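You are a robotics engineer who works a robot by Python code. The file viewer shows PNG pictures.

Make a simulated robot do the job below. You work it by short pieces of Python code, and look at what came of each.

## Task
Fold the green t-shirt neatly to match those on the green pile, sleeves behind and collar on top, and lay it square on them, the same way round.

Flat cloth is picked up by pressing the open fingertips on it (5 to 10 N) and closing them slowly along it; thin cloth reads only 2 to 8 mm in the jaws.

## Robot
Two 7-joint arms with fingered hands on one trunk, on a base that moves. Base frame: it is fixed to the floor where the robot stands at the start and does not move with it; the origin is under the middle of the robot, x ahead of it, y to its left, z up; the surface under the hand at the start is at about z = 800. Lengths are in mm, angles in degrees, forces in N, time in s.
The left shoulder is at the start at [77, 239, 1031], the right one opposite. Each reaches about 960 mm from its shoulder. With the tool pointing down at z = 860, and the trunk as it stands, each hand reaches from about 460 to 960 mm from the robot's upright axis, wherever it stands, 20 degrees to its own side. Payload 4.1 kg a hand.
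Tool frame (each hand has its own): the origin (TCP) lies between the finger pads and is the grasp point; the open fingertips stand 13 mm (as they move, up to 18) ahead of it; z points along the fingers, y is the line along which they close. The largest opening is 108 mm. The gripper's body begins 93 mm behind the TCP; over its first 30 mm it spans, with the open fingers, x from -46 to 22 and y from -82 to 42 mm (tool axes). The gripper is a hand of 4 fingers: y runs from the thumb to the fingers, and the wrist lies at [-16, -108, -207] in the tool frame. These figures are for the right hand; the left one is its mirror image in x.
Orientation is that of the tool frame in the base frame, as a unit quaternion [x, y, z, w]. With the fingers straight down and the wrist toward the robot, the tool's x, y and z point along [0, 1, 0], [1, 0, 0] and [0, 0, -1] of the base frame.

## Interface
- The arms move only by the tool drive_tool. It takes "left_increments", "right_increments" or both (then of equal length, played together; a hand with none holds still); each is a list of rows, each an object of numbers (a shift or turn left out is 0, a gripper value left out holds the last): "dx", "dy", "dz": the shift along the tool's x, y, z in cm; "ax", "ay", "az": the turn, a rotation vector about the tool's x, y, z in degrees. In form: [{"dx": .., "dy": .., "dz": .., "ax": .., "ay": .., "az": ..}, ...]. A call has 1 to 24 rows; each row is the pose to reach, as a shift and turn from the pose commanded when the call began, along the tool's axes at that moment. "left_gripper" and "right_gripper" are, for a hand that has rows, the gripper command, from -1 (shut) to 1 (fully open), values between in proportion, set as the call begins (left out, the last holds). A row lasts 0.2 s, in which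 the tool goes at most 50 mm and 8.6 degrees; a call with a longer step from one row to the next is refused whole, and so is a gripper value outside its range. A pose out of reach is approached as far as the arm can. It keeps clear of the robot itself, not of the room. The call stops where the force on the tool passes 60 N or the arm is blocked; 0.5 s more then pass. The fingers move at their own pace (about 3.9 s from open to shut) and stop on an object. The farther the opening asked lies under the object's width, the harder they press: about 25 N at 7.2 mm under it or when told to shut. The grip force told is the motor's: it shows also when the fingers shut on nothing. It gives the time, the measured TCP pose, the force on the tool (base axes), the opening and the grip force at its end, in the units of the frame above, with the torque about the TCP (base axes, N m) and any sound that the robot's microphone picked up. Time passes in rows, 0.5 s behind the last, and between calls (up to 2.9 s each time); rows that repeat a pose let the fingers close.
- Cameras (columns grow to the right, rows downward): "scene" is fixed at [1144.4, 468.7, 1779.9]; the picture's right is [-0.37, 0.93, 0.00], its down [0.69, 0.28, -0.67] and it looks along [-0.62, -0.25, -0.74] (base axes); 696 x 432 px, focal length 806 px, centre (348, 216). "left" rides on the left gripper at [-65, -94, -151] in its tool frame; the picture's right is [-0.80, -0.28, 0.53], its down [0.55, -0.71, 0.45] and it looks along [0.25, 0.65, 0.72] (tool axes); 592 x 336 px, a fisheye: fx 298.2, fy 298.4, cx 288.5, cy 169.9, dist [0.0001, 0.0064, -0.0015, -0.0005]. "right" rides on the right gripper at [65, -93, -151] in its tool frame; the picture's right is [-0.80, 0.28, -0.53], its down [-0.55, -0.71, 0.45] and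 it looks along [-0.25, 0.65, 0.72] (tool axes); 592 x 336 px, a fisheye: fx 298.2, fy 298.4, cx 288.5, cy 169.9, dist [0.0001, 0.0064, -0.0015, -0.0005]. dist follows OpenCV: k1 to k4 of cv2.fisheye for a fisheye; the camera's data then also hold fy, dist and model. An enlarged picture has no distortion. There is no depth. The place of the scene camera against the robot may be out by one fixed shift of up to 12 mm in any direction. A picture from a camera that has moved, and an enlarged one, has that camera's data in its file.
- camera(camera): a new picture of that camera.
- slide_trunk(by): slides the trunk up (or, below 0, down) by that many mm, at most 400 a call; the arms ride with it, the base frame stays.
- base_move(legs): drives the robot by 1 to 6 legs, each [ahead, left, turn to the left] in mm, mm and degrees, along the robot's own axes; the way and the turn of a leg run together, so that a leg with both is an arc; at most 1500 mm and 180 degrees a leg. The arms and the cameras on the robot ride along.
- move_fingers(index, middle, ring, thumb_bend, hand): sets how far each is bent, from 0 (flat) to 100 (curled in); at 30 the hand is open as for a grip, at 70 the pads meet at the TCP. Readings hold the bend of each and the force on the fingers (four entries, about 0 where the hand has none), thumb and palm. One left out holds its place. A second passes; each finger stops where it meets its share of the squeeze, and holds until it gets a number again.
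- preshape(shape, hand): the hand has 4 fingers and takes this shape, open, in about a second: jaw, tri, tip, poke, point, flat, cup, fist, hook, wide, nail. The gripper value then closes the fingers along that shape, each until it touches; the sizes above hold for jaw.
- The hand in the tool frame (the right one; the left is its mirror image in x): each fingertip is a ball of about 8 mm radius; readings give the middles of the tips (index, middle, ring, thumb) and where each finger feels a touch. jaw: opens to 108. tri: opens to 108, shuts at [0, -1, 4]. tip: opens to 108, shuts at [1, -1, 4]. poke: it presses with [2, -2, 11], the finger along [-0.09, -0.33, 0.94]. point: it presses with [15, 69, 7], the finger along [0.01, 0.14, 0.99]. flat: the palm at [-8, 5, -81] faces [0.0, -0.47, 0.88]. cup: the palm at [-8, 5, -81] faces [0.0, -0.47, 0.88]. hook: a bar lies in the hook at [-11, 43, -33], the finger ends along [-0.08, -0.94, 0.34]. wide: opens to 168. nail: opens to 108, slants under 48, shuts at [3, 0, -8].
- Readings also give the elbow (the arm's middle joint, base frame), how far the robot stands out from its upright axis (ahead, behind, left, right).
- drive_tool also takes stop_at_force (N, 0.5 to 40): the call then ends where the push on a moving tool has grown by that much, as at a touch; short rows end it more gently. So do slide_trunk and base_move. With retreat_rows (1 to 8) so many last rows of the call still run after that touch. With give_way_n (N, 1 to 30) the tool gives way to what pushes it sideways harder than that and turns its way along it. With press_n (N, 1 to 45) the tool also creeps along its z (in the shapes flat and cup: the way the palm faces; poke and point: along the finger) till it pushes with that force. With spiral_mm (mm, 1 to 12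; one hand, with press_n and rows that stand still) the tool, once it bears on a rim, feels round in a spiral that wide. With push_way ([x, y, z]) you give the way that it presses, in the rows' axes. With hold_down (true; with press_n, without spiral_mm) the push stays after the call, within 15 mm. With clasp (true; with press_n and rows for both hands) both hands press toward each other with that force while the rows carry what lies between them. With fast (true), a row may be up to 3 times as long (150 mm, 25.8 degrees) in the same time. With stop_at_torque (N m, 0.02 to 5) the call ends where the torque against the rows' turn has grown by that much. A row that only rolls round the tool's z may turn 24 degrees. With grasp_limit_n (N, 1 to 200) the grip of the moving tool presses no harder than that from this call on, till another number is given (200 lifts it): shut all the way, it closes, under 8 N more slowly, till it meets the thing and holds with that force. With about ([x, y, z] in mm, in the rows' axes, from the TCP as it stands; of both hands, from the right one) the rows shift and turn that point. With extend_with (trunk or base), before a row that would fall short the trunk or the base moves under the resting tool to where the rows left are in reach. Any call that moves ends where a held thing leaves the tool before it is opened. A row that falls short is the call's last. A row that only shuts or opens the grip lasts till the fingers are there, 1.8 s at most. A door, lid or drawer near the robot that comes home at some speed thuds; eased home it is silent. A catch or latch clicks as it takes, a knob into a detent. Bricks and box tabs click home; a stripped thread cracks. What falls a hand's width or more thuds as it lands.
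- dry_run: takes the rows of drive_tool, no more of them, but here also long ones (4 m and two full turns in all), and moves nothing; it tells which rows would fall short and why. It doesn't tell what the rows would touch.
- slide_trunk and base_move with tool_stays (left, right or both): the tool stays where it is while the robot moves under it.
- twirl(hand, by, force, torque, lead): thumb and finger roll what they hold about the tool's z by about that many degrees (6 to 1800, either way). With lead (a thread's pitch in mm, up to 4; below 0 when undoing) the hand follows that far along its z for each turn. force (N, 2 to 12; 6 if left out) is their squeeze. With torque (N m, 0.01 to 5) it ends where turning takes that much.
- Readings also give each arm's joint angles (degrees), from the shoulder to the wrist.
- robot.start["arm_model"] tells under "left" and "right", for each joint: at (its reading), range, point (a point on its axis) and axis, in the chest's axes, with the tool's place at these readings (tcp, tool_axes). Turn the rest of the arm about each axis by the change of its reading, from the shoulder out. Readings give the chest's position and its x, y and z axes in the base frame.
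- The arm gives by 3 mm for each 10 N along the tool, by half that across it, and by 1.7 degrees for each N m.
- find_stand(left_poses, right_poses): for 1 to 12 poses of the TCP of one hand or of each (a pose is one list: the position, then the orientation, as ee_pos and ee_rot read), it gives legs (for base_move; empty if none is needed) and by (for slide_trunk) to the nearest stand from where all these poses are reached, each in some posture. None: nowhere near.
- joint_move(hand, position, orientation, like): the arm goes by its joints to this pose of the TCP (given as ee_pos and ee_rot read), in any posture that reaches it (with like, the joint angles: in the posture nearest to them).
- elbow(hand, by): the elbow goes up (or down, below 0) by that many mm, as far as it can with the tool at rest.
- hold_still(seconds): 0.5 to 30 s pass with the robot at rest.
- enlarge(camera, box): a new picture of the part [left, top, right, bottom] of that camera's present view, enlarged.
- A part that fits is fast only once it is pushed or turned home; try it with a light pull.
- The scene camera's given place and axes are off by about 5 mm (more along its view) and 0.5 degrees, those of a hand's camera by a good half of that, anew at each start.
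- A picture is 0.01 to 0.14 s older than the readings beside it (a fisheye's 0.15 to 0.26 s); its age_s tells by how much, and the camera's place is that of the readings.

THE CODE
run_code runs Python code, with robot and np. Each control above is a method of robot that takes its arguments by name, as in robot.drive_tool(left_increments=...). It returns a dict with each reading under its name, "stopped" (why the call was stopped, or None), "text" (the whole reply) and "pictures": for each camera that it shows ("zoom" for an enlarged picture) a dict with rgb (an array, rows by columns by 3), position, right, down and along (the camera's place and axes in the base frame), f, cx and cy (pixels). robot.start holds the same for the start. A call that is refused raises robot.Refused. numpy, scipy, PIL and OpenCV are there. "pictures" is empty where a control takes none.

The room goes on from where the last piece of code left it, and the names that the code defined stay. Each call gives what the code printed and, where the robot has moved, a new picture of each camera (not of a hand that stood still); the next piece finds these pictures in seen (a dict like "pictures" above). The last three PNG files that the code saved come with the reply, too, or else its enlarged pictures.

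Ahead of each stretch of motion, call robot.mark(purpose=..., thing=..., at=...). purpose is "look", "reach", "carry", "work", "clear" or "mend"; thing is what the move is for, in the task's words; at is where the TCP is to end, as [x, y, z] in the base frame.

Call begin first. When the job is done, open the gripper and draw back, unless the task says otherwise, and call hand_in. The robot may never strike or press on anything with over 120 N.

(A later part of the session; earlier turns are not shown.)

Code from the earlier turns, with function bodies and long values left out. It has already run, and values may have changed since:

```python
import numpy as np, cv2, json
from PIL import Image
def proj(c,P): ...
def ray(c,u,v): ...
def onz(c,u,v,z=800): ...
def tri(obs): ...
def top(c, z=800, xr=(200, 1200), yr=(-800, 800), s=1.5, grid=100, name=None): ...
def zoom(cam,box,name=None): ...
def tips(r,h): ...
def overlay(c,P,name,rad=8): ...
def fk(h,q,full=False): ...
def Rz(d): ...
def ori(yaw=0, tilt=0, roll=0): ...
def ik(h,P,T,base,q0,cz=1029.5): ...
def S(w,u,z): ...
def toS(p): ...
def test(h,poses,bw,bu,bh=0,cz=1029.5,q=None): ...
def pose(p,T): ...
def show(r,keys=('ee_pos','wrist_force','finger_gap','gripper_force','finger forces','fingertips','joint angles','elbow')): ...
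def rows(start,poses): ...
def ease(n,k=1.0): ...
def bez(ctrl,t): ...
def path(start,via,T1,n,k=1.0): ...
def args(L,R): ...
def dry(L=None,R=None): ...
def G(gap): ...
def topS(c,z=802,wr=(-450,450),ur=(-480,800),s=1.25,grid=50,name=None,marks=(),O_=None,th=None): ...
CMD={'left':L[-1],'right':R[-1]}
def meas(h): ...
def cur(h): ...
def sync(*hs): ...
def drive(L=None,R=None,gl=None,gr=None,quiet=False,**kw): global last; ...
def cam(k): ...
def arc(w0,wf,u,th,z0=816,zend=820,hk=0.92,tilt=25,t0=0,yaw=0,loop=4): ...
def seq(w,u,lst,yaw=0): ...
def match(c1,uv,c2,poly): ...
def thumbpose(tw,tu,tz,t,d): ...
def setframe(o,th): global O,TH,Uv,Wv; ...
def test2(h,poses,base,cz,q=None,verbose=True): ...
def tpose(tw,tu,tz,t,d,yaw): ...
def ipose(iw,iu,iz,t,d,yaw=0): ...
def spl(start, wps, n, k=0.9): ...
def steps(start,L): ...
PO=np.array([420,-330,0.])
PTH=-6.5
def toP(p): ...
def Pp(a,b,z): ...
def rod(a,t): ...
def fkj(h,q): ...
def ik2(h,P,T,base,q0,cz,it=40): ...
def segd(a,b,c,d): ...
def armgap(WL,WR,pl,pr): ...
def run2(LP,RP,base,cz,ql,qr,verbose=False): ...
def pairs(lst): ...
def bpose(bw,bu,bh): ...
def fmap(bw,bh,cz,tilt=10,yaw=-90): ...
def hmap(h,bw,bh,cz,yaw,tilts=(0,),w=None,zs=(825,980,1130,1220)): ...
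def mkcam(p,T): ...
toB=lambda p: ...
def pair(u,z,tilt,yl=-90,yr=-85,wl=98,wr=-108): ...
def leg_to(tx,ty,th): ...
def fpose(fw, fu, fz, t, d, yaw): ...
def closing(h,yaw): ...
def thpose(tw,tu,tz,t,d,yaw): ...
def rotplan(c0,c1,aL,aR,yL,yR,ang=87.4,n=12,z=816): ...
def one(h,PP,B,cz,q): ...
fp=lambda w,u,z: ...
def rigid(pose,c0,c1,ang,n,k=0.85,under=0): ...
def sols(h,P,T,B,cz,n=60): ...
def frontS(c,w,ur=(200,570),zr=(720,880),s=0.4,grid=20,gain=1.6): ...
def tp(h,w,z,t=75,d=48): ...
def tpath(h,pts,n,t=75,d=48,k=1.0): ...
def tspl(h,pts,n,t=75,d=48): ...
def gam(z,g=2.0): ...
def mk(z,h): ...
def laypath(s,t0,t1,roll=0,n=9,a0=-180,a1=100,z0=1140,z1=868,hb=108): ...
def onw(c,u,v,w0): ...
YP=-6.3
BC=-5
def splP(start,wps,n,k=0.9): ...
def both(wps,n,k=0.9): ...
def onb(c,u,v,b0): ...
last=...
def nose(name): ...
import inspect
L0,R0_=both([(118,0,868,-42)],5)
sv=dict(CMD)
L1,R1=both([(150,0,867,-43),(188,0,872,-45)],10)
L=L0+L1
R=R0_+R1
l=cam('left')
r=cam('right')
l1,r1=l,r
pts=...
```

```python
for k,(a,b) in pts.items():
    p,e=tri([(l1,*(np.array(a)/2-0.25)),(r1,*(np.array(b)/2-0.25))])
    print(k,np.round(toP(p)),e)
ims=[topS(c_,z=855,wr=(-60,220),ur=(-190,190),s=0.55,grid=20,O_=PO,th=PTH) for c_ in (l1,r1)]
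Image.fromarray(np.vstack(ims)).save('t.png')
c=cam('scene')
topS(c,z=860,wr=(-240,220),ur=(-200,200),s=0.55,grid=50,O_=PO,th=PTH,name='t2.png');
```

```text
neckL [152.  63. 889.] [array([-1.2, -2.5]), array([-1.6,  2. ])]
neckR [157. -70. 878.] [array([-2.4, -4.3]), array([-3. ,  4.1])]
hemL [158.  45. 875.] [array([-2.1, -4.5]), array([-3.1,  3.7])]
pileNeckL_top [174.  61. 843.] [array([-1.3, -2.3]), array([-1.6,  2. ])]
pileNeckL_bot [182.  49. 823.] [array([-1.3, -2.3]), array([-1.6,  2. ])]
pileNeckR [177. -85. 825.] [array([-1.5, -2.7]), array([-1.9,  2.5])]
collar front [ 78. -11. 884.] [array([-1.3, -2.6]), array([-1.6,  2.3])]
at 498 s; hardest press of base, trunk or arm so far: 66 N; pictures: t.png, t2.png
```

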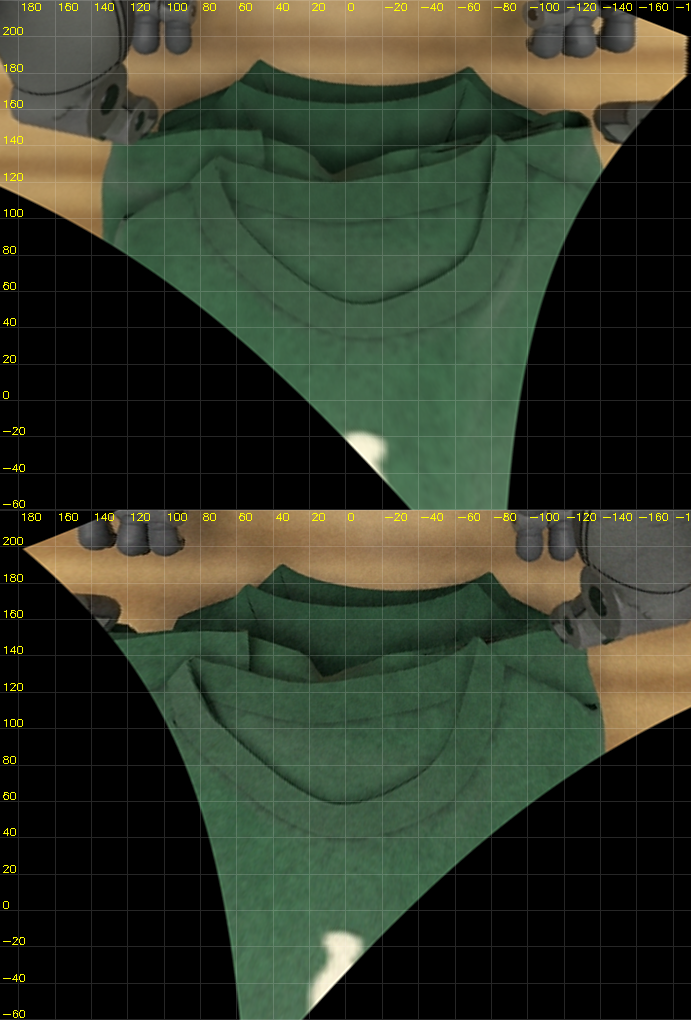

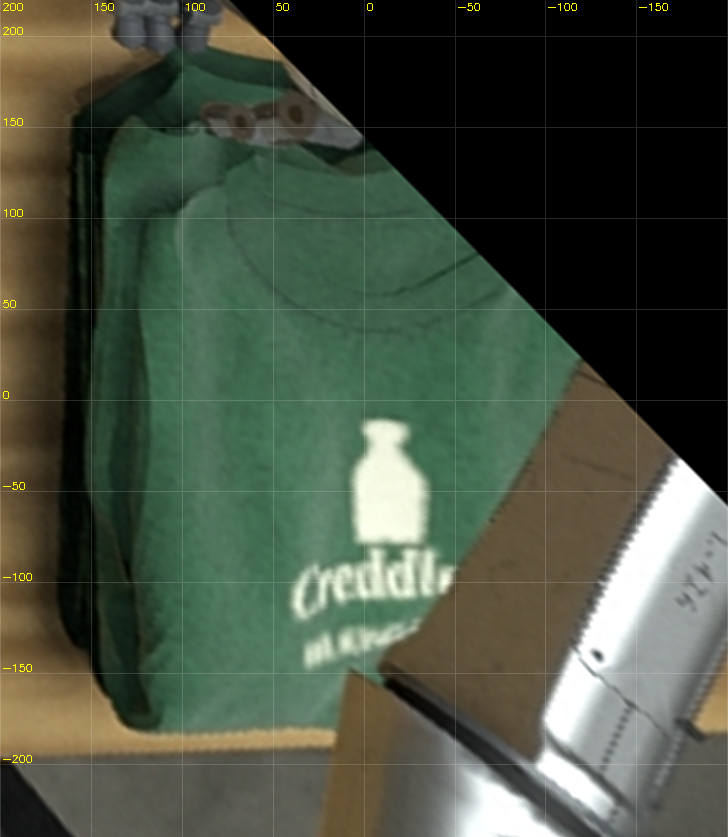

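```python
def both2(wps,n,k=0.9):
    return [splP(cur(h),[(a,BC+s*hb,z,t) for a,hb,z,t in wps],n,k) for h,s in (('left',1),('right',-1))]
L,R=both2([(165,112,935,-43),(80,130,985,-36),(-40,150,1000,-28)],14)
print(robot.dry_run(**args(L,R))['text'])
robot.mark(purpose='clear',thing='green t-shirt',at=[float(x) for x in L[-1][0]])
drive(L,R,1,1)
z=zoom('scene',[0,70,230,280],'z.png')
l=cam('left'); r=cam('right')
Image.fromarray(np.vstack([l['rgb'],r['rgb']])).resize((1184,1344),Image.LANCZOS).save('h.png')
ims=[topS(c_,z=870,wr=(-240,220),ur=(-190,190),s=0.6,grid=50,O_=PO,th=PTH) for c_ in (l,r)]
Image.fromarray(np.hstack(ims)).save('t.png')
```

```text
every row is in reach
left fingertips at the last pose, as now bent (base frame): [[413.0, -191.0, 986.0], [415.0, -173.0, 986.0], [419.0, -156.0, 990.0], [378.0, -178.0, 1007.0]]
right fingertips at the last pose, as now bent (base frame): [[380.0, -473.0, 987.0], [378.0, -491.0, 987.0], [378.0, -509.0, 990.0], [342.0, -478.0, 1008.0]]
t 502.0 stopped None base [-83.7, -271.2, -6.5] chest z 1272.0
left S [-181.2  -76.1 1000.3] z-axis [-0.471, 0.054, -0.88] yaw -6.2
    {'ee_pos': [397.4, -180.7, 1000.3], 'wrist_force': [-1.6, 0.1, -2.6], 'finger_gap': 105.3, 'gripper_force': 0.0, 'finger forces': [0.1, 0.1, 0.0, 0.0, 0.0, 0.0], 'fingertips': [[-7.9, 60.4, 4.4], [8.8, 61.4, 3.9], [28.2, 62.4, -0.4], [7.2, -60.8, 2.2]], 'joint angles': [54.0, 52.2, -55.2, 135.9, 68.1, -101.0, 86.8], 'elbow': [329.0, 165.0, 1169.0]}
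right S [-204.3 -375.9 1000.2] z-axis [-0.468, 0.055, -0.882] yaw -6.5
    {'ee_pos': [362.8, -479.4, 1000.2], 'wrist_force': [2.3, -0.1, 0.3], 'finger_gap': 104.9, 'gripper_force': 0.0, 'finger forces': [0.0, 0.0, 0.0, 0.0, 0.0, 0.0], 'fingertips': [[8.7, 60.2, 4.0], [-9.7, 62.0, 4.1], [-27.2, 62.0, 1.7], [-7.0, -61.0, 2.5]], 'joint angles': [52.8, 54.9, -54.5, 137.0, 68.1, -99.7, 85.8], 'elbow': [213.0, -801.0, 1174.0]}
at 502 s; hardest press of base, trunk or arm so far: 66 N; pictures: scene, right, left, z.png, h.png, t.png
```

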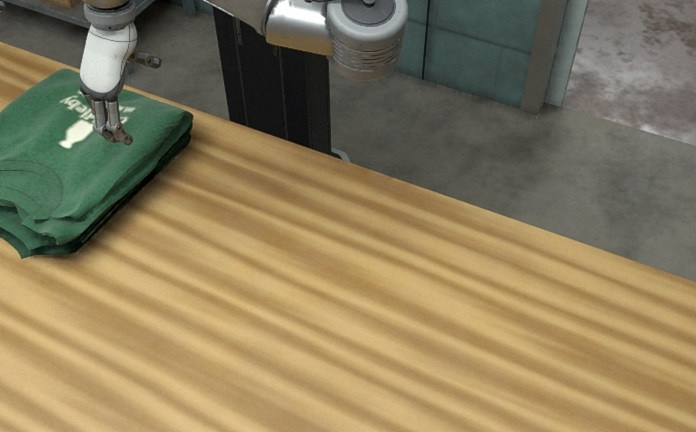

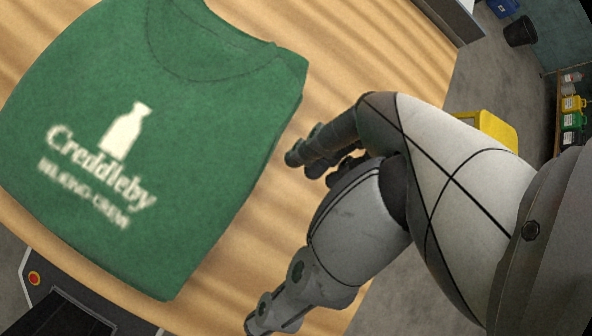

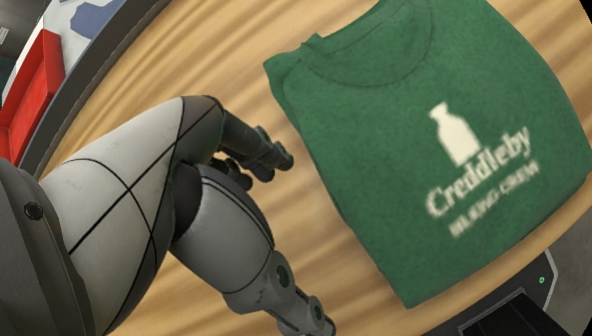

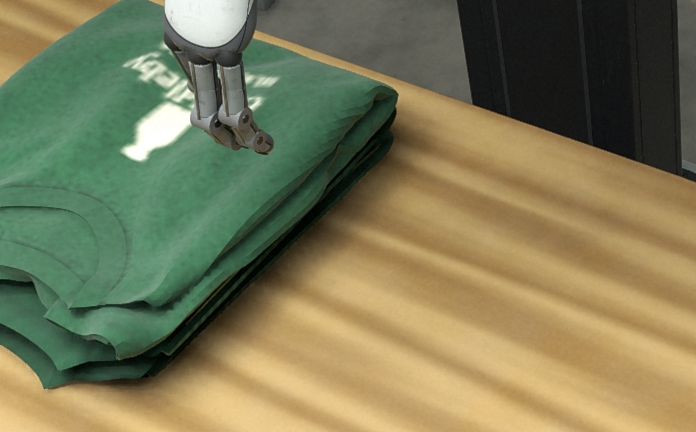

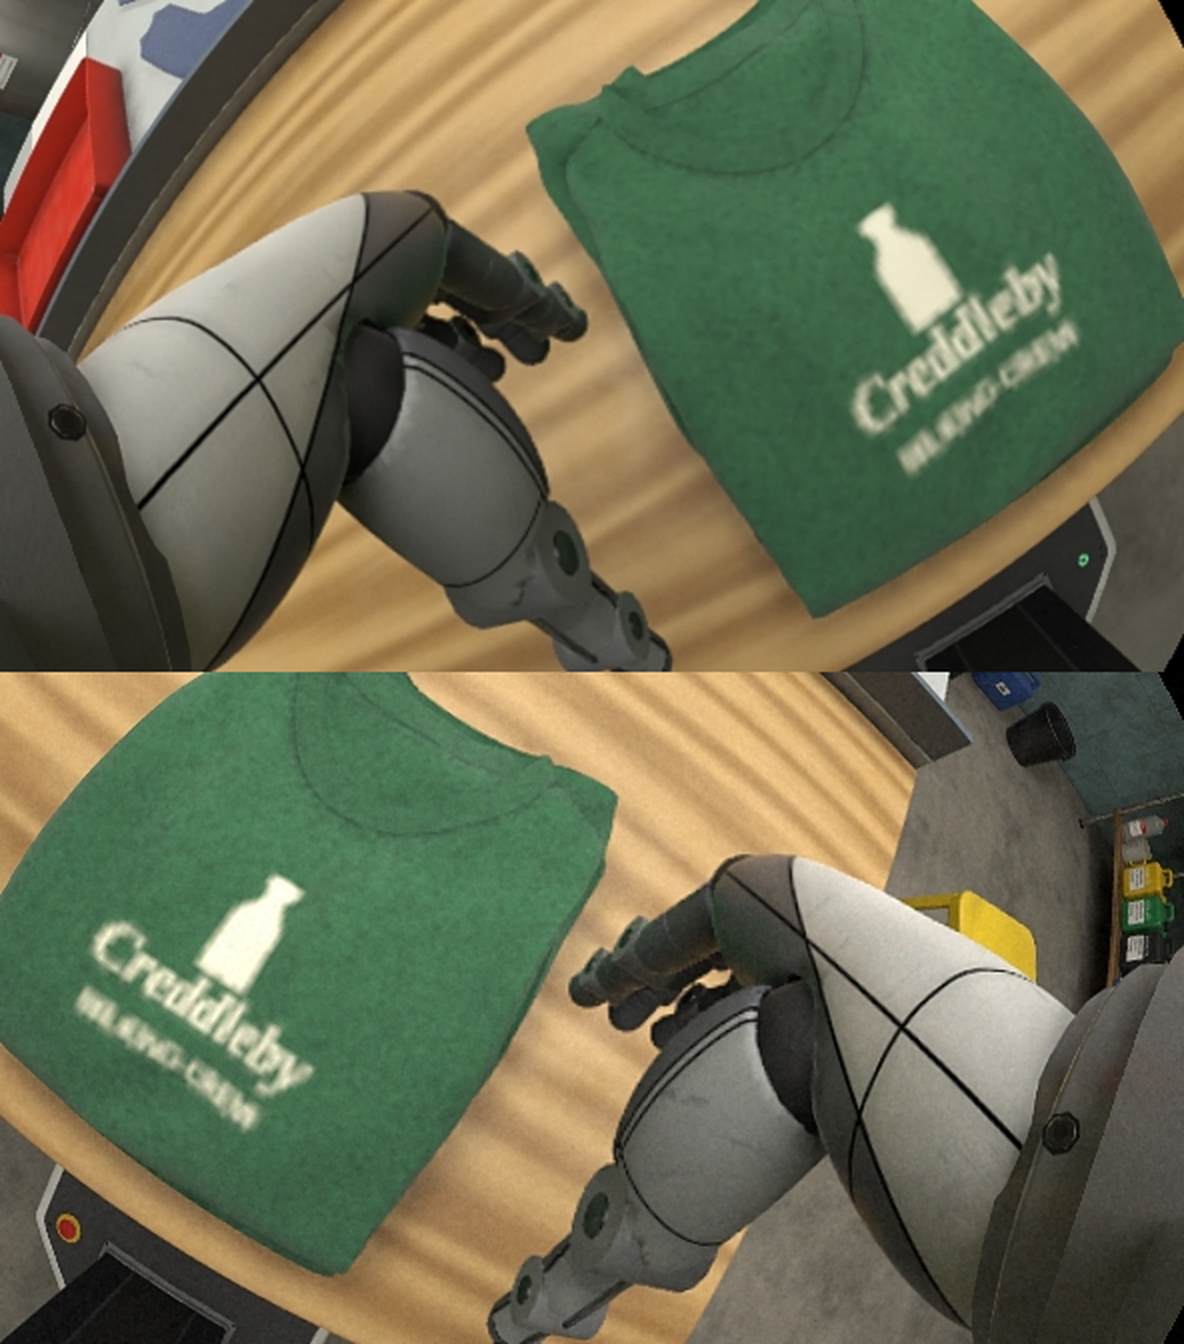

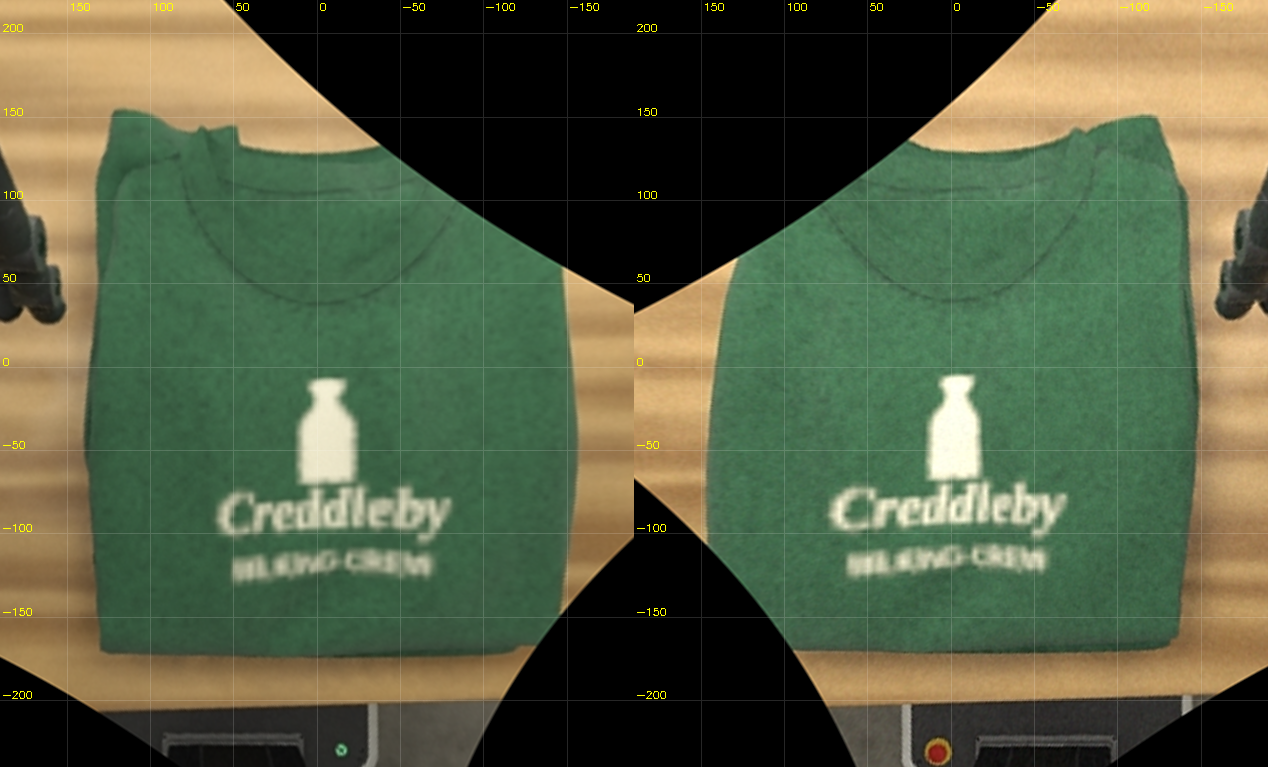

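```python
l2,r2=l,r
pts={'churn TL':((858,218),(275,203)),'churn TR':((890,201),(304,217)),'churn BL':((917,332),(196,298)),'churn BR':((960,290),(247,321)),'C':((852,412),(92,268)),'collar front':((793,168),(352,148))}
for k,(a,b) in pts.items():
    p,e=tri([(l2,*(np.array(a)/2-0.25)),(r2,*(np.array(b)/2-0.25))])
    print(k,np.round(toP(p)),e)
c=cam('scene')
zs=zoom('scene',[0,150,140,270],'z1.png')
zs2=zoom('scene',[90,80,220,200],'z2.png')
zs3=zoom('scene',[0,50,130,170],'z3.png')
```

```text
churn TL [ -7.   3. 876.] [array([0.4, 0.5]), array([ 0.3, -0.5])]
churn TR [ -7. -15. 881.] [array([-0.9, -1.5]), array([-1.1,  1.4])]
churn BL [-70.  10. 873.] [array([ 0., -0.]), array([-0.,  0.])]
churn BR [-65. -21. 877.] [array([-0.4, -0.7]), array([-0.4,  0.6])]
C [-85.  61. 893.] [array([1.8, 2.8]), array([ 1.7, -2.7])]
collar front [ 54.   2. 820.] [array([-1.3, -2.1]), array([-1.5,  1.9])]
at 502 s; hardest press of base, trunk or arm so far: 66 N; pictures: z1.png, z2.png, z3.png
```

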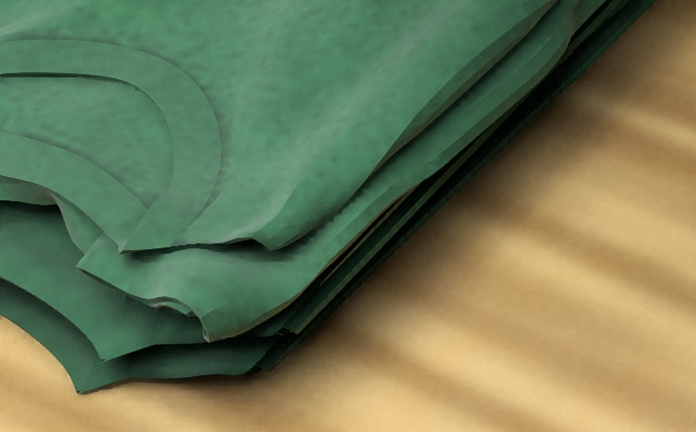

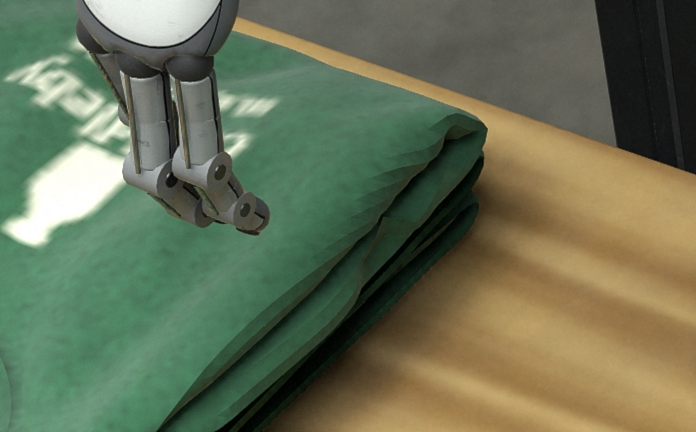

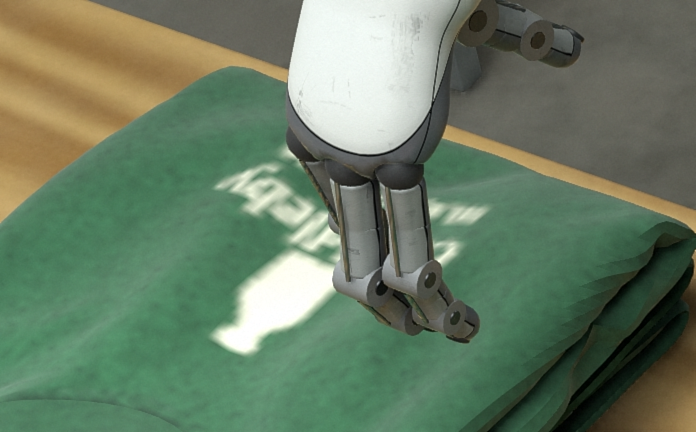

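```python
def best(h):
    c_=cam(h)
    uv=proj(c_,np.array([Pp(a,b,872) for a in (-180,-10,160) for b in (-150,0,140)]))
    return c_,uv
zl=[];zr=[]
for box in ([260,0,592,200],[260,130,592,336]): zl.append(zoom('left',box))
for box in ([0,0,332,200],[0,130,332,336]): zr.append(zoom('right',box))
def mosaic(zs_,z):
    acc=0;wt=0
    for c_ in zs_:
        im=topS(c_,z=z,wr=(-200,180),ur=(-170,160),s=1.0,grid=0,O_=PO,th=PTH).astype(np.float32)
        m=cv2.erode((im.sum(2)>0).astype(np.float32),np.ones((3,3)))
        acc=acc+im[...,1]*m; wt=wt+m
    return acc/np.maximum(wt,1e-3),wt>0
zz=np.arange(840,905,1.5); sc=[]
for z_ in zz:
    A,ma=mosaic(zl,z_); B,mb=mosaic(zr,z_)
    def hp(x):
        x=np.log(x+5); y=cv2.GaussianBlur(x,(0,0),1.0)-cv2.GaussianBlur(x,(0,0),4)
        return y/np.sqrt(cv2.GaussianBlur(y*y,(0,0),4)+1e-5)
    A=hp(A);B=hp(B); m=cv2.erode((ma&mb).astype(np.float32),np.ones((13,13)))
    sc.append(cv2.GaussianBlur(A*B*m,(0,0),9))
sc=np.array(sc); H=zz[sc.argmax(0)]; Q=sc.max(0)
print('b:   ',' '.join('%4d'%(160-j) for j in range(30,310,20)))
for i in range(40,360,20):
    print('a%4d'%(180-i),' '.join(('%4d'%H[i,j]) if Q[i,j]>0.2 else '   .' for j in range(30,310,20)))
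vis=cv2.applyColorMap(((H-840)/65*255).astype(np.uint8),cv2.COLORMAP_TURBO)[...,::-1].copy(); vis[Q<0.2]=0
Image.fromarray(np.hstack([vis,np.repeat(mosaic(zl,875)[0][...,None],3,2).astype(np.uint8)])).resize((1320,760)).save('hm.png')
```

```text
b:     130  110   90   70   50   30   10  -10  -30  -50  -70  -90 -110 -130
a 140  870  873    .  877  898  904  904  862  855  904  904  874  871  864
a 120  864  880  876  876  874  841  873  888  871  871  874  876  876  900
a 100  862  879  874  873  868  870  873  903  873  877  877  877  877  901
a  80  862    .  873  868  867  864  870  873  874  879  879  876  879    .
a  60  892    .    .  868  862  864  870  871  876  879  877  876  880    .
a  40  873    .  874  873    .  867  870  871  874  877  876  877  880    .
a  20  876    .  876  877  877  874  871  871  876  880  879  877  880  879
a   0  877  885  880  880  880  877  873  873  882  883  880  879  883    .
a -20  879    .    .  883  883  880  873  876  882  886  882  882  886    .
a -40  879    .    .  885  886    .  874  879  882  889  883  885  889    .
a -60  883    .    .  886  886    .  874  879  880  889  888  888  892    .
a -80  886    .    .  891  889  880  877  879  880  889  889    .    .    .
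a-100  888    .  895  892  889  882  903  879  880  889  891    .    .  904
a-120  886    .    .  892  888  882  900  877  859  849  889    .    .  847
a-140  885    .    .  844    .    .    .    .  840    .    .  883  885  882
a-160  865  862  864    .  904  903  903  903  904  904  904  900  882  880
at 502 s; hardest press of base, trunk or arm so far: 66 N; pictures: hm.png
```

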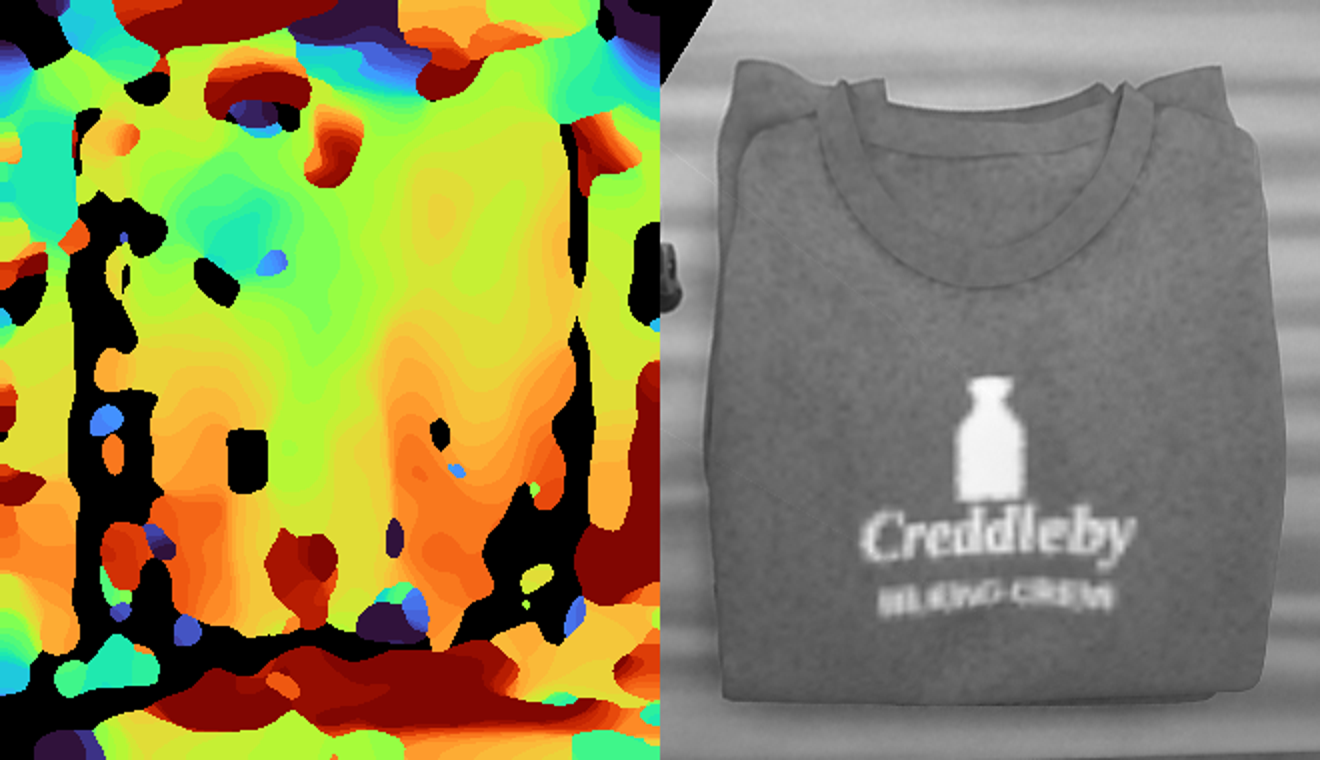

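```python
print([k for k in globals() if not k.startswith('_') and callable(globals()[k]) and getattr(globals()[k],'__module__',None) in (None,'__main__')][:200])
for tilt,a,z_ in ((28,-116,800),(20,-130,815),(15,-140,825)):
    L,R=both2([(-90,120,940,0),(a,88,z_+60,tilt-3),(a,85,z_,tilt)],14)
    print(tilt,robot.dry_run(**args(L,R))['text'])
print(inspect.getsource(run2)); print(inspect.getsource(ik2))
```

```text
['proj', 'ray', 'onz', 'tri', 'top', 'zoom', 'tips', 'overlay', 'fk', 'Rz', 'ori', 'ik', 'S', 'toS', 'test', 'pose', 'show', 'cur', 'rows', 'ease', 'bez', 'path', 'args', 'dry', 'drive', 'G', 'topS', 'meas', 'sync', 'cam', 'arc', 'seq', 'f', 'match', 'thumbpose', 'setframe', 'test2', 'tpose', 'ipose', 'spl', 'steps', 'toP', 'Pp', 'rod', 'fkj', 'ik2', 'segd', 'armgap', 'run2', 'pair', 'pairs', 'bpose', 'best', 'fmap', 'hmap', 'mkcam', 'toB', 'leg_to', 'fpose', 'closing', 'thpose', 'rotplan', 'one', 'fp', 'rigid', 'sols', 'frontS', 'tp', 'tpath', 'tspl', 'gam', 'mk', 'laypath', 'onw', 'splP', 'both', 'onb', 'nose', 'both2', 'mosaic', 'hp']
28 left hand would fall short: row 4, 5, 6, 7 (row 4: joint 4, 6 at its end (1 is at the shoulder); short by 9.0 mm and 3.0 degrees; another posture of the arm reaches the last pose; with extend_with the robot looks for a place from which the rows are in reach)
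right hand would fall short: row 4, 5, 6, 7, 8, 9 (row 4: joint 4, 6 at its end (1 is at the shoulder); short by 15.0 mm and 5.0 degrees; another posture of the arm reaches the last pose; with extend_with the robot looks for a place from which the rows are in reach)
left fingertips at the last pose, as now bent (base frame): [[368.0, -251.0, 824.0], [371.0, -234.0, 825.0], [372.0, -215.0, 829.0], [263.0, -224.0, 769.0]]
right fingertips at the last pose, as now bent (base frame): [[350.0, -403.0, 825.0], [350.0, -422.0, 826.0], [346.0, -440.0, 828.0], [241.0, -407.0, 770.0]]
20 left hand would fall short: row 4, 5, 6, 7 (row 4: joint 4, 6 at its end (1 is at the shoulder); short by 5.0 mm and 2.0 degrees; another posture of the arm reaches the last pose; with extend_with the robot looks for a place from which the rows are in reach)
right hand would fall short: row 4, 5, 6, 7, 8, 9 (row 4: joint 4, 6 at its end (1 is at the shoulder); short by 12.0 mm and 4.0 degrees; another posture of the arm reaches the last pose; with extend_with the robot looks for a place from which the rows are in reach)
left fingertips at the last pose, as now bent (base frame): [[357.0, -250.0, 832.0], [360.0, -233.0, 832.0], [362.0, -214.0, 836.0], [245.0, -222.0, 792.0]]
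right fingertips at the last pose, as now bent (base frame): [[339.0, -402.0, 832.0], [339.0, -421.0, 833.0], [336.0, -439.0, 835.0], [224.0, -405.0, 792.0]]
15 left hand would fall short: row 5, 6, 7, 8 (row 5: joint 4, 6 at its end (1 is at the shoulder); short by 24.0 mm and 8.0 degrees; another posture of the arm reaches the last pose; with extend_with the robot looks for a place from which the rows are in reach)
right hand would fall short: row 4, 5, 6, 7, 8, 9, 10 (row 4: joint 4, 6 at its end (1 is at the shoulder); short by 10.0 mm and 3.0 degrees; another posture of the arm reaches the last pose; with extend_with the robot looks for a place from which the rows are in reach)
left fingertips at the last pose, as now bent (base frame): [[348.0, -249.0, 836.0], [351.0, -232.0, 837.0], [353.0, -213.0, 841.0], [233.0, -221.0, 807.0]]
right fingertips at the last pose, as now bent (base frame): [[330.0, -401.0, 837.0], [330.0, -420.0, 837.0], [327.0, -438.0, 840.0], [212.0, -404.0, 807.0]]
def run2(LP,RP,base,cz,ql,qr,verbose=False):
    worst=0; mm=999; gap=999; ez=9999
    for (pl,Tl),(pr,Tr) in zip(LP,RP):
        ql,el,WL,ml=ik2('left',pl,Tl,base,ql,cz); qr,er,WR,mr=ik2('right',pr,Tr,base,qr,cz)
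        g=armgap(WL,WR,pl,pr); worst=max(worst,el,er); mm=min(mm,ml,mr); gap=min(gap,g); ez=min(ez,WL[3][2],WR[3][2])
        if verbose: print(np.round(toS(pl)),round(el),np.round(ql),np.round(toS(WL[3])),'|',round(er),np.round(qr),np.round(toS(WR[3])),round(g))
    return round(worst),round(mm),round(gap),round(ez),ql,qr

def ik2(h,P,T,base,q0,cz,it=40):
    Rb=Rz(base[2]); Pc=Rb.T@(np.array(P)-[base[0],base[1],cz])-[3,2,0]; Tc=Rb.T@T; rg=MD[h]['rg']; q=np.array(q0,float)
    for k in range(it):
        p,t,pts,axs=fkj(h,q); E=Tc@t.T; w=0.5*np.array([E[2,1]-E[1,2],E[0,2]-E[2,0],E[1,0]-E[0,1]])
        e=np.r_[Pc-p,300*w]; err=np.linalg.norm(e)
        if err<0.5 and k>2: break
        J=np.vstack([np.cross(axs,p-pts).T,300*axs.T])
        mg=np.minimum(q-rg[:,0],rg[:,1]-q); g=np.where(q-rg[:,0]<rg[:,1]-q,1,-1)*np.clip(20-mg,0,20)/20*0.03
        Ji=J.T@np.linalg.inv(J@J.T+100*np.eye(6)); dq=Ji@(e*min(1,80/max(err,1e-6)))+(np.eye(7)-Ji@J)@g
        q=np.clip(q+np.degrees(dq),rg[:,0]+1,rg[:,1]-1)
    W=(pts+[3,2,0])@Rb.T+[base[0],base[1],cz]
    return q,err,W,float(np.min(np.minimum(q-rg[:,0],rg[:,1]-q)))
at 502 s; hardest press of base, trunk or arm so far: 66 N; pictures: scene
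```

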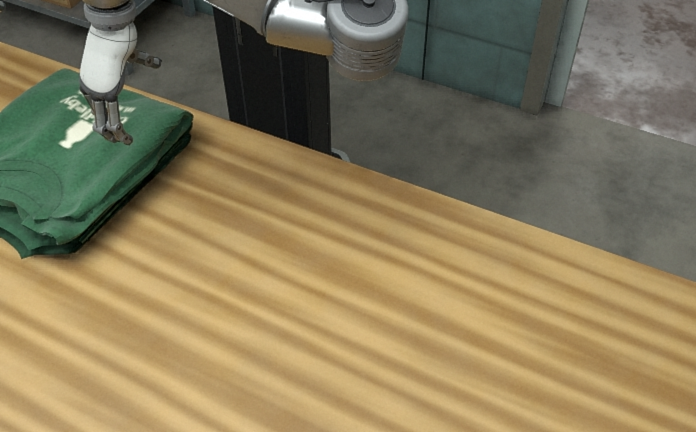

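```python
base0=last['robot x, y, heading']; ql=last['left_joint angles']; qr=last['right_joint angles']; cz=last['chest position'][2]
for back in (100,140,180,220):
    d=Rz(base0[2])@np.array([-back,0,0]); b_=[base0[0]+d[0],base0[1]+d[1],base0[2]]
    out=[]
    for h,s in (('left',1),('right',-1)):
        p,T=cur(h); st=(p+d,T)
        out.append(splP(st,[(a,BC+s*hb,z,t) for a,hb,z,t in [((-40-back-116)/2,110,915,8),(-116,85,800,26)]],14))
    print(back,run2(out[0],out[1],b_,cz,ql,qr))
```

```text
100 (0, 3, 170, 1004, array([ 33.7,  36.1, -94.6, 111.5, -32. , -86.8, 107.9]), array([ 30.8,  38.3, -91.6, 112.3, -33.8, -83.9, 105.8]))
140 (0, 4, 170, 1009, array([ 35. ,  35.8, -90.9, 107.5, -29.2, -81.8, 106.8]), array([ 32.3,  37.7, -88. , 108.3, -30.8, -79.2, 104.8]))
180 (0, 6, 170, 1013, array([ 36.5,  35. , -87.5, 102.8, -26.7, -76.8, 105.7]), array([ 34. ,  36.8, -84.8, 103.6, -28.1, -74.4, 103.7]))
220 (0, 7, 170, 1017, array([ 38.1,  33.8, -84.6,  97.5, -24.4, -71.8, 104.6]), array([ 35.8,  35.5, -81.9,  98.3, -25.6, -69.6, 102.6]))
at 502 s; hardest press of base, trunk or arm so far: 66 N; pictures: none, as the robot has not moved
```

```python
c=cam('scene')
for uv_ in ((425,80),(525,107),(345,55),(122,52),(190,12),(345,158)):
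    print(uv_,np.round(onz(c,*uv_,z=0)))
print(np.round(proj(c,np.array([[x,y,0] for x in (-380,-560) for y in (-600,-250,100)]))))
Image.fromarray(robot.start['pictures']['scene']['rgb']).save('s0.png')
```

```text
(425, 80) [-1039.  -120.     0.]
(525, 107) [-1028.   240.     0.]
(345, 55) [-1068.  -434.     0.]
(122, 52) [ -781. -1194.     0.]
(190, 12) [-1097. -1090.     0.]
(345, 158) [-570. -232.    0.]
[[214. 167.]
 [316. 197.]
 [426. 229.]
 [240. 131.]
 [339. 159.]
 [444. 188.]]
at 502 s; hardest press of base, trunk or arm so far: 66 N; pictures: s0.png
```

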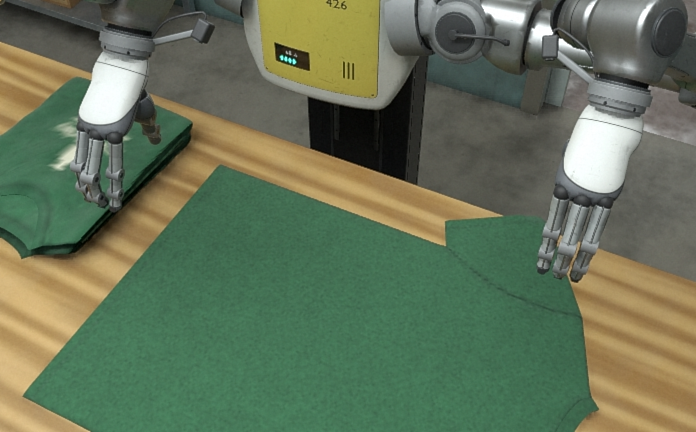

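```python
robot.mark(purpose='reach',thing='green t-shirt',at=[float(x) for x in Pp(-116,BC+85,830)])
last=robot.base_move(legs=[[-170,0,0]]); sync()
last=robot.preshape(shape='flat',hand='left'); last=robot.preshape(shape='flat',hand='right'); sync()
show(last)
n_=np.array([0,-0.47,0.88])
for h in ('left','right'):
    ft=np.array(last[h+'_fingertips']); print(h,np.round(toP(cur(h)[0])),ft,np.round((ft-[0,5,-81])@n_,1))
```

```text
t 505.7 stopped None base [-255.9, -255.1, -6.4] chest z 1272.0
left S [-351.9  -65.5  999.9] z-axis [-0.466, 0.052, -0.883] yaw -6.3
    {'ee_pos': [227.2, -163.5, 999.9], 'wrist_force': [1.3, -0.5, -2.3], 'finger_gap': 0.0, 'gripper_force': 0.1, 'finger forces': [0.0, 0.1, 0.0, 0.1, 0.0, 0.0], 'fingertips': [[-13.5, 103.8, -25.7], [11.6, 113.9, -20.7], [35.5, 104.5, -26.2], [-14.0, 53.3, -29.8]], 'joint angles': [53.8, 52.2, -55.2, 136.1, 67.5, -100.8, 86.9], 'elbow': [159.0, 183.0, 1168.0]}
right S [-375.9 -364.2 1000.5] z-axis [-0.468, 0.055, -0.882] yaw -6.5
    {'ee_pos': [191.8, -461.1, 1000.5], 'wrist_force': [3.2, -1.0, -1.6], 'finger_gap': 0.0, 'gripper_force': 0.1, 'finger forces': [0.1, 0.0, 0.0, 0.0, 0.1, 0.0], 'fingertips': [[12.1, 99.9, -21.3], [-11.4, 112.4, -17.8], [-35.7, 103.9, -24.0], [13.0, 50.0, -26.5]], 'joint angles': [52.8, 54.8, -54.5, 137.0, 68.2, -99.7, 85.9], 'elbow': [42.0, -782.0, 1174.0]}
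left [-210.  144. 1000.] [[-13.5 103.8 -25.7]
 [ 11.6 113.9 -20.7]
 [ 35.5 104.5 -26.2]
 [-14.   53.3 -29.8]] [ 2.2  1.9  1.5 22.4]
right [-212. -156. 1000.] [[ 12.1  99.9 -21.3]
 [-11.4 112.4 -17.8]
 [-35.7 103.9 -24. ]
 [ 13.   50.  -26.5]] [ 7.9  5.1  3.7 26.8]
at 506 s; hardest press of base, trunk or arm so far: 66 N; pictures: scene, right, left
```

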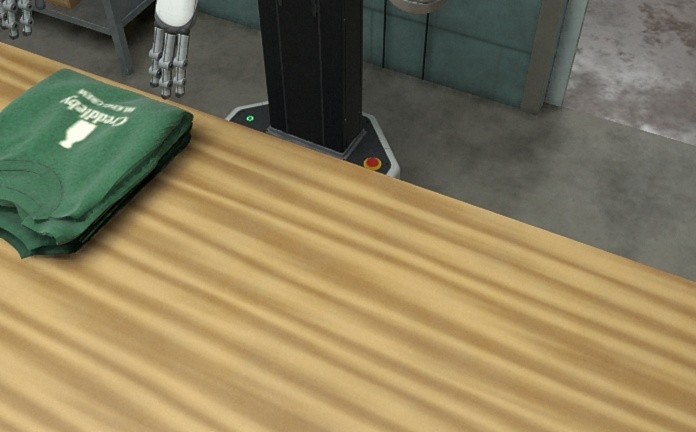

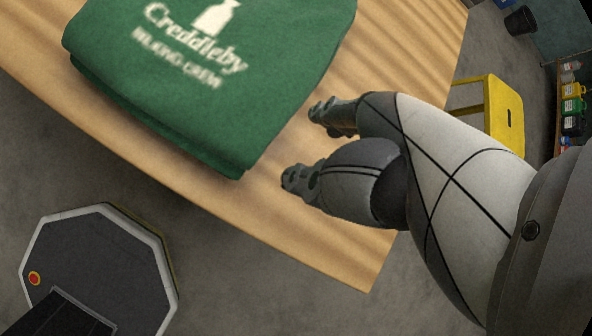

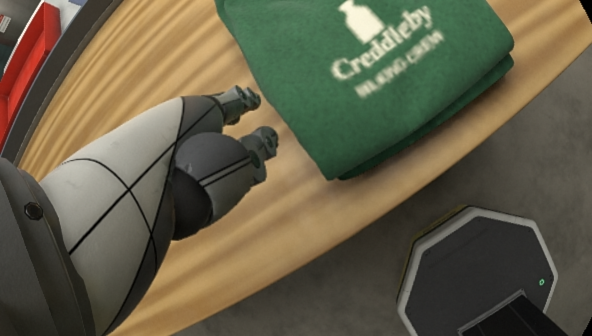

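```python
zA=zoom('left',[230,0,540,200],'z1.png'); zB=zoom('right',[40,0,370,200],'z2.png')
zC=zoom('scene',[0,55,230,270],'z3.png')
last=robot.hold_still(seconds=0.5) if False else last
```

```text
at 506 s; hardest press of base, trunk or arm so far: 66 N; pictures: z1.png, z2.png, z3.png
```

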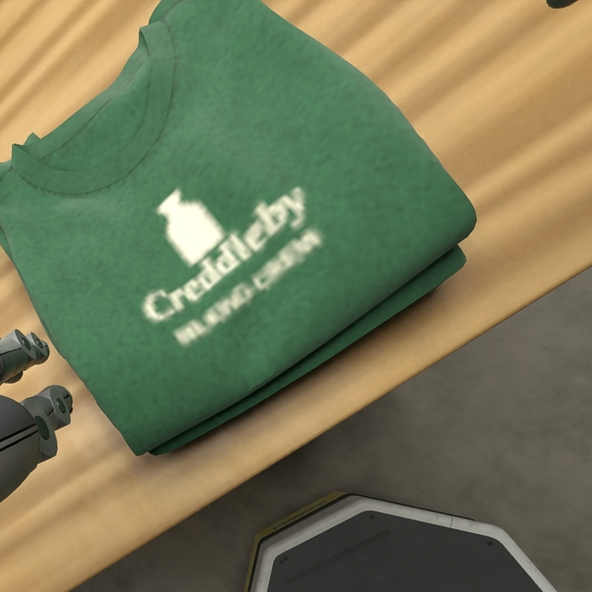

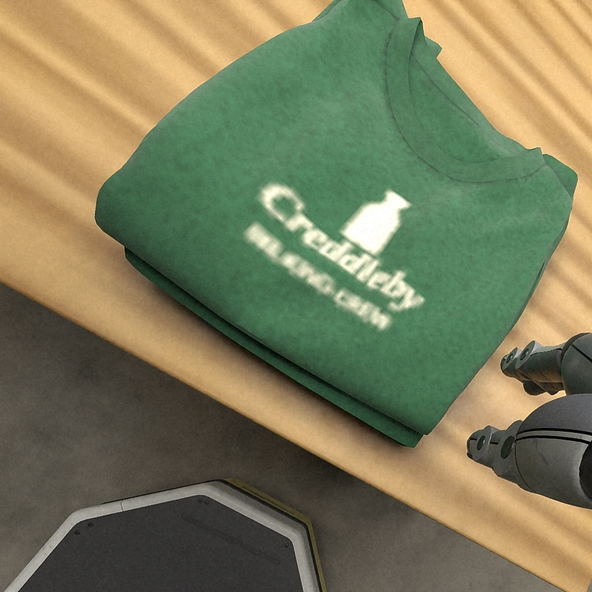

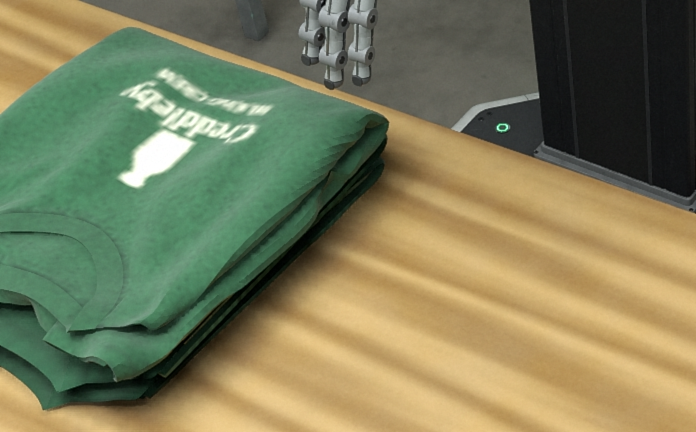

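```python
def patpose(s,z,a=-172,hb=85,yaw=15,tilt=14): return Pp(a,BC+s*hb,z),ori(YP-s*yaw,tilt)
Ls=[]
for h,s in (('left',1),('right',-1)):
    p,T=patpose(s,868)
    Ls.append(path(cur(h),[p+[0,0,55],p],T,10))
print(robot.dry_run(**args(*Ls))['text'])
full=[Ls[i]+[patpose(s,z_) for z_ in (850,835,820)] for i,s in enumerate((1,-1))]
print(robot.dry_run(**args(*full))['text'])
print(run2(full[0],full[1],last['robot x, y, heading'],last['chest position'][2],last['left_joint angles'],last['right_joint angles']))
for (p,T) in full[1][::2]+[full[1][-1]]:
    print([np.round(toP(p+T@np.array(v))) for v in ([13,50,-26],[-11,112,-18],[65,-93,-151])])
```

```text
every row is in reach
left fingertips at the last pose, as now bent (base frame): [[341.0, -277.0, 919.0], [360.0, -259.0, 916.0], [360.0, -233.0, 919.0], [294.0, -260.0, 910.0]]
right fingertips at the last pose, as now bent (base frame): [[328.0, -374.0, 913.0], [344.0, -395.0, 914.0], [338.0, -420.0, 917.0], [280.0, -381.0, 907.0]]
every row is in reach
left fingertips at the last pose, as now bent (base frame): [[342.0, -277.0, 871.0], [360.0, -259.0, 868.0], [360.0, -233.0, 871.0], [294.0, -260.0, 862.0]]
right fingertips at the last pose, as now bent (base frame): [[328.0, -374.0, 865.0], [344.0, -395.0, 866.0], [339.0, -420.0, 869.0], [280.0, -381.0, 859.0]]
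(0, 7, 170, 1027, array([ 31.8,  42.8, -81.2, 118.5, -14.8, -68. ,  85.6]), array([ 30.3,  43.9, -79.7, 119. , -14.9, -66.9,  84.2]))
[array([-154., -140.,  998.]), array([-103., -164.,  963.]), array([-225.,  -90., 1175.])]
[array([-145., -121.,  985.]), array([ -88., -142.,  956.]), array([-241.,  -77., 1151.])]
[array([-135.,  -94.,  961.]), array([ -72., -109.,  944.]), array([-267.,  -62., 1103.])]
[array([-131.,  -73.,  930.]), array([-65., -83., 928.]), array([-292.,  -56., 1042.])]
[array([-134.,  -67.,  908.]), array([-68., -74., 914.]), array([-309.,  -59.,  998.])]
[array([-135.,  -66.,  887.]), array([-68., -73., 895.]), array([-311.,  -61.,  974.])]
[array([-135.,  -66.,  857.]), array([-68., -73., 865.]), array([-311.,  -61.,  944.])]
[array([-135.,  -66.,  857.]), array([-68., -73., 865.]), array([-311.,  -61.,  944.])]
at 506 s; hardest press of base, trunk or arm so far: 66 N; pictures: scene
```

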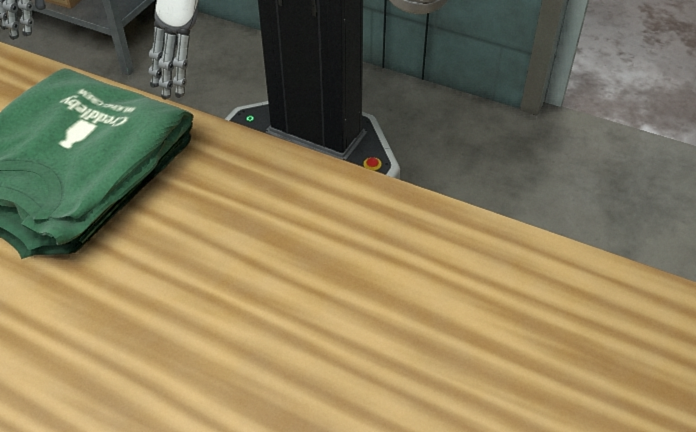

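```python
robot.mark(purpose='reach',thing='green t-shirt',at=[float(x) for x in Ls[0][-1][0]])
drive(*Ls,quiet=True)
P_=[[patpose(s,z_) for z_ in np.arange(863,822,-5)] for s in (1,-1)]
robot.mark(purpose='work',thing='green t-shirt',at=[float(x) for x in P_[0][-1][0]])
drive(*P_,stop_at_force=7)
sync()
for h in ('left','right'):
    print([np.round(toP(p)) for p in tips(last,h)])
zC=zoom('scene',[0,55,230,270],'z3.png')
```

```text
t 510.9 stopped None base [-255.9, -255.1, -6.4] chest z 1272.2
left S [-318.4 -131.6  823.8] z-axis [0.228, -0.091, -0.969] yaw -21.3
    {'ee_pos': [258.1, -230.9, 823.8], 'wrist_force': [0.3, -1.0, 1.3], 'finger_gap': 0.0, 'gripper_force': 0.1, 'finger forces': [0.1, 0.0, 0.0, 0.0, 0.0, 0.0], 'fingertips': [[-13.5, 103.8, -25.7], [11.6, 113.9, -20.7], [35.5, 104.5, -26.2], [-13.9, 53.9, -30.5]], 'joint angles': [31.8, 42.9, -81.2, 119.7, -15.2, -68.9, 85.4], 'elbow': [68.0, 173.0, 1028.0]}
right S [-330.7 -301.7  823.1] z-axis [0.242, 0.036, -0.97] yaw 9.0
    {'ee_pos': [239.3, -400.4, 823.1], 'wrist_force': [0.6, 0.7, 1.1], 'finger_gap': 0.0, 'gripper_force': 0.1, 'finger forces': [0.0, 0.1, 0.0, 0.0, 0.0, 0.0], 'fingertips': [[11.3, 100.8, -21.8], [-11.0, 115.1, -20.4], [-35.2, 104.8, -26.5], [13.9, 54.5, -30.3]], 'joint angles': [29.6, 44.3, -78.9, 120.2, -15.4, -67.2, 83.5], 'elbow': [-46.0, -749.0, 1027.0]}
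[array([-84.,  43., 874.]), array([-67.,  65., 872.]), array([-71.,  90., 875.]), array([-132.,   55.,  867.])]
[array([-86., -55., 869.]), array([-66., -72., 871.]), array([-71., -99., 875.]), array([-132.,  -65.,  866.])]
at 511 s; hardest press of base, trunk or arm so far: 66 N; pictures: scene, right, left, z3.png
```

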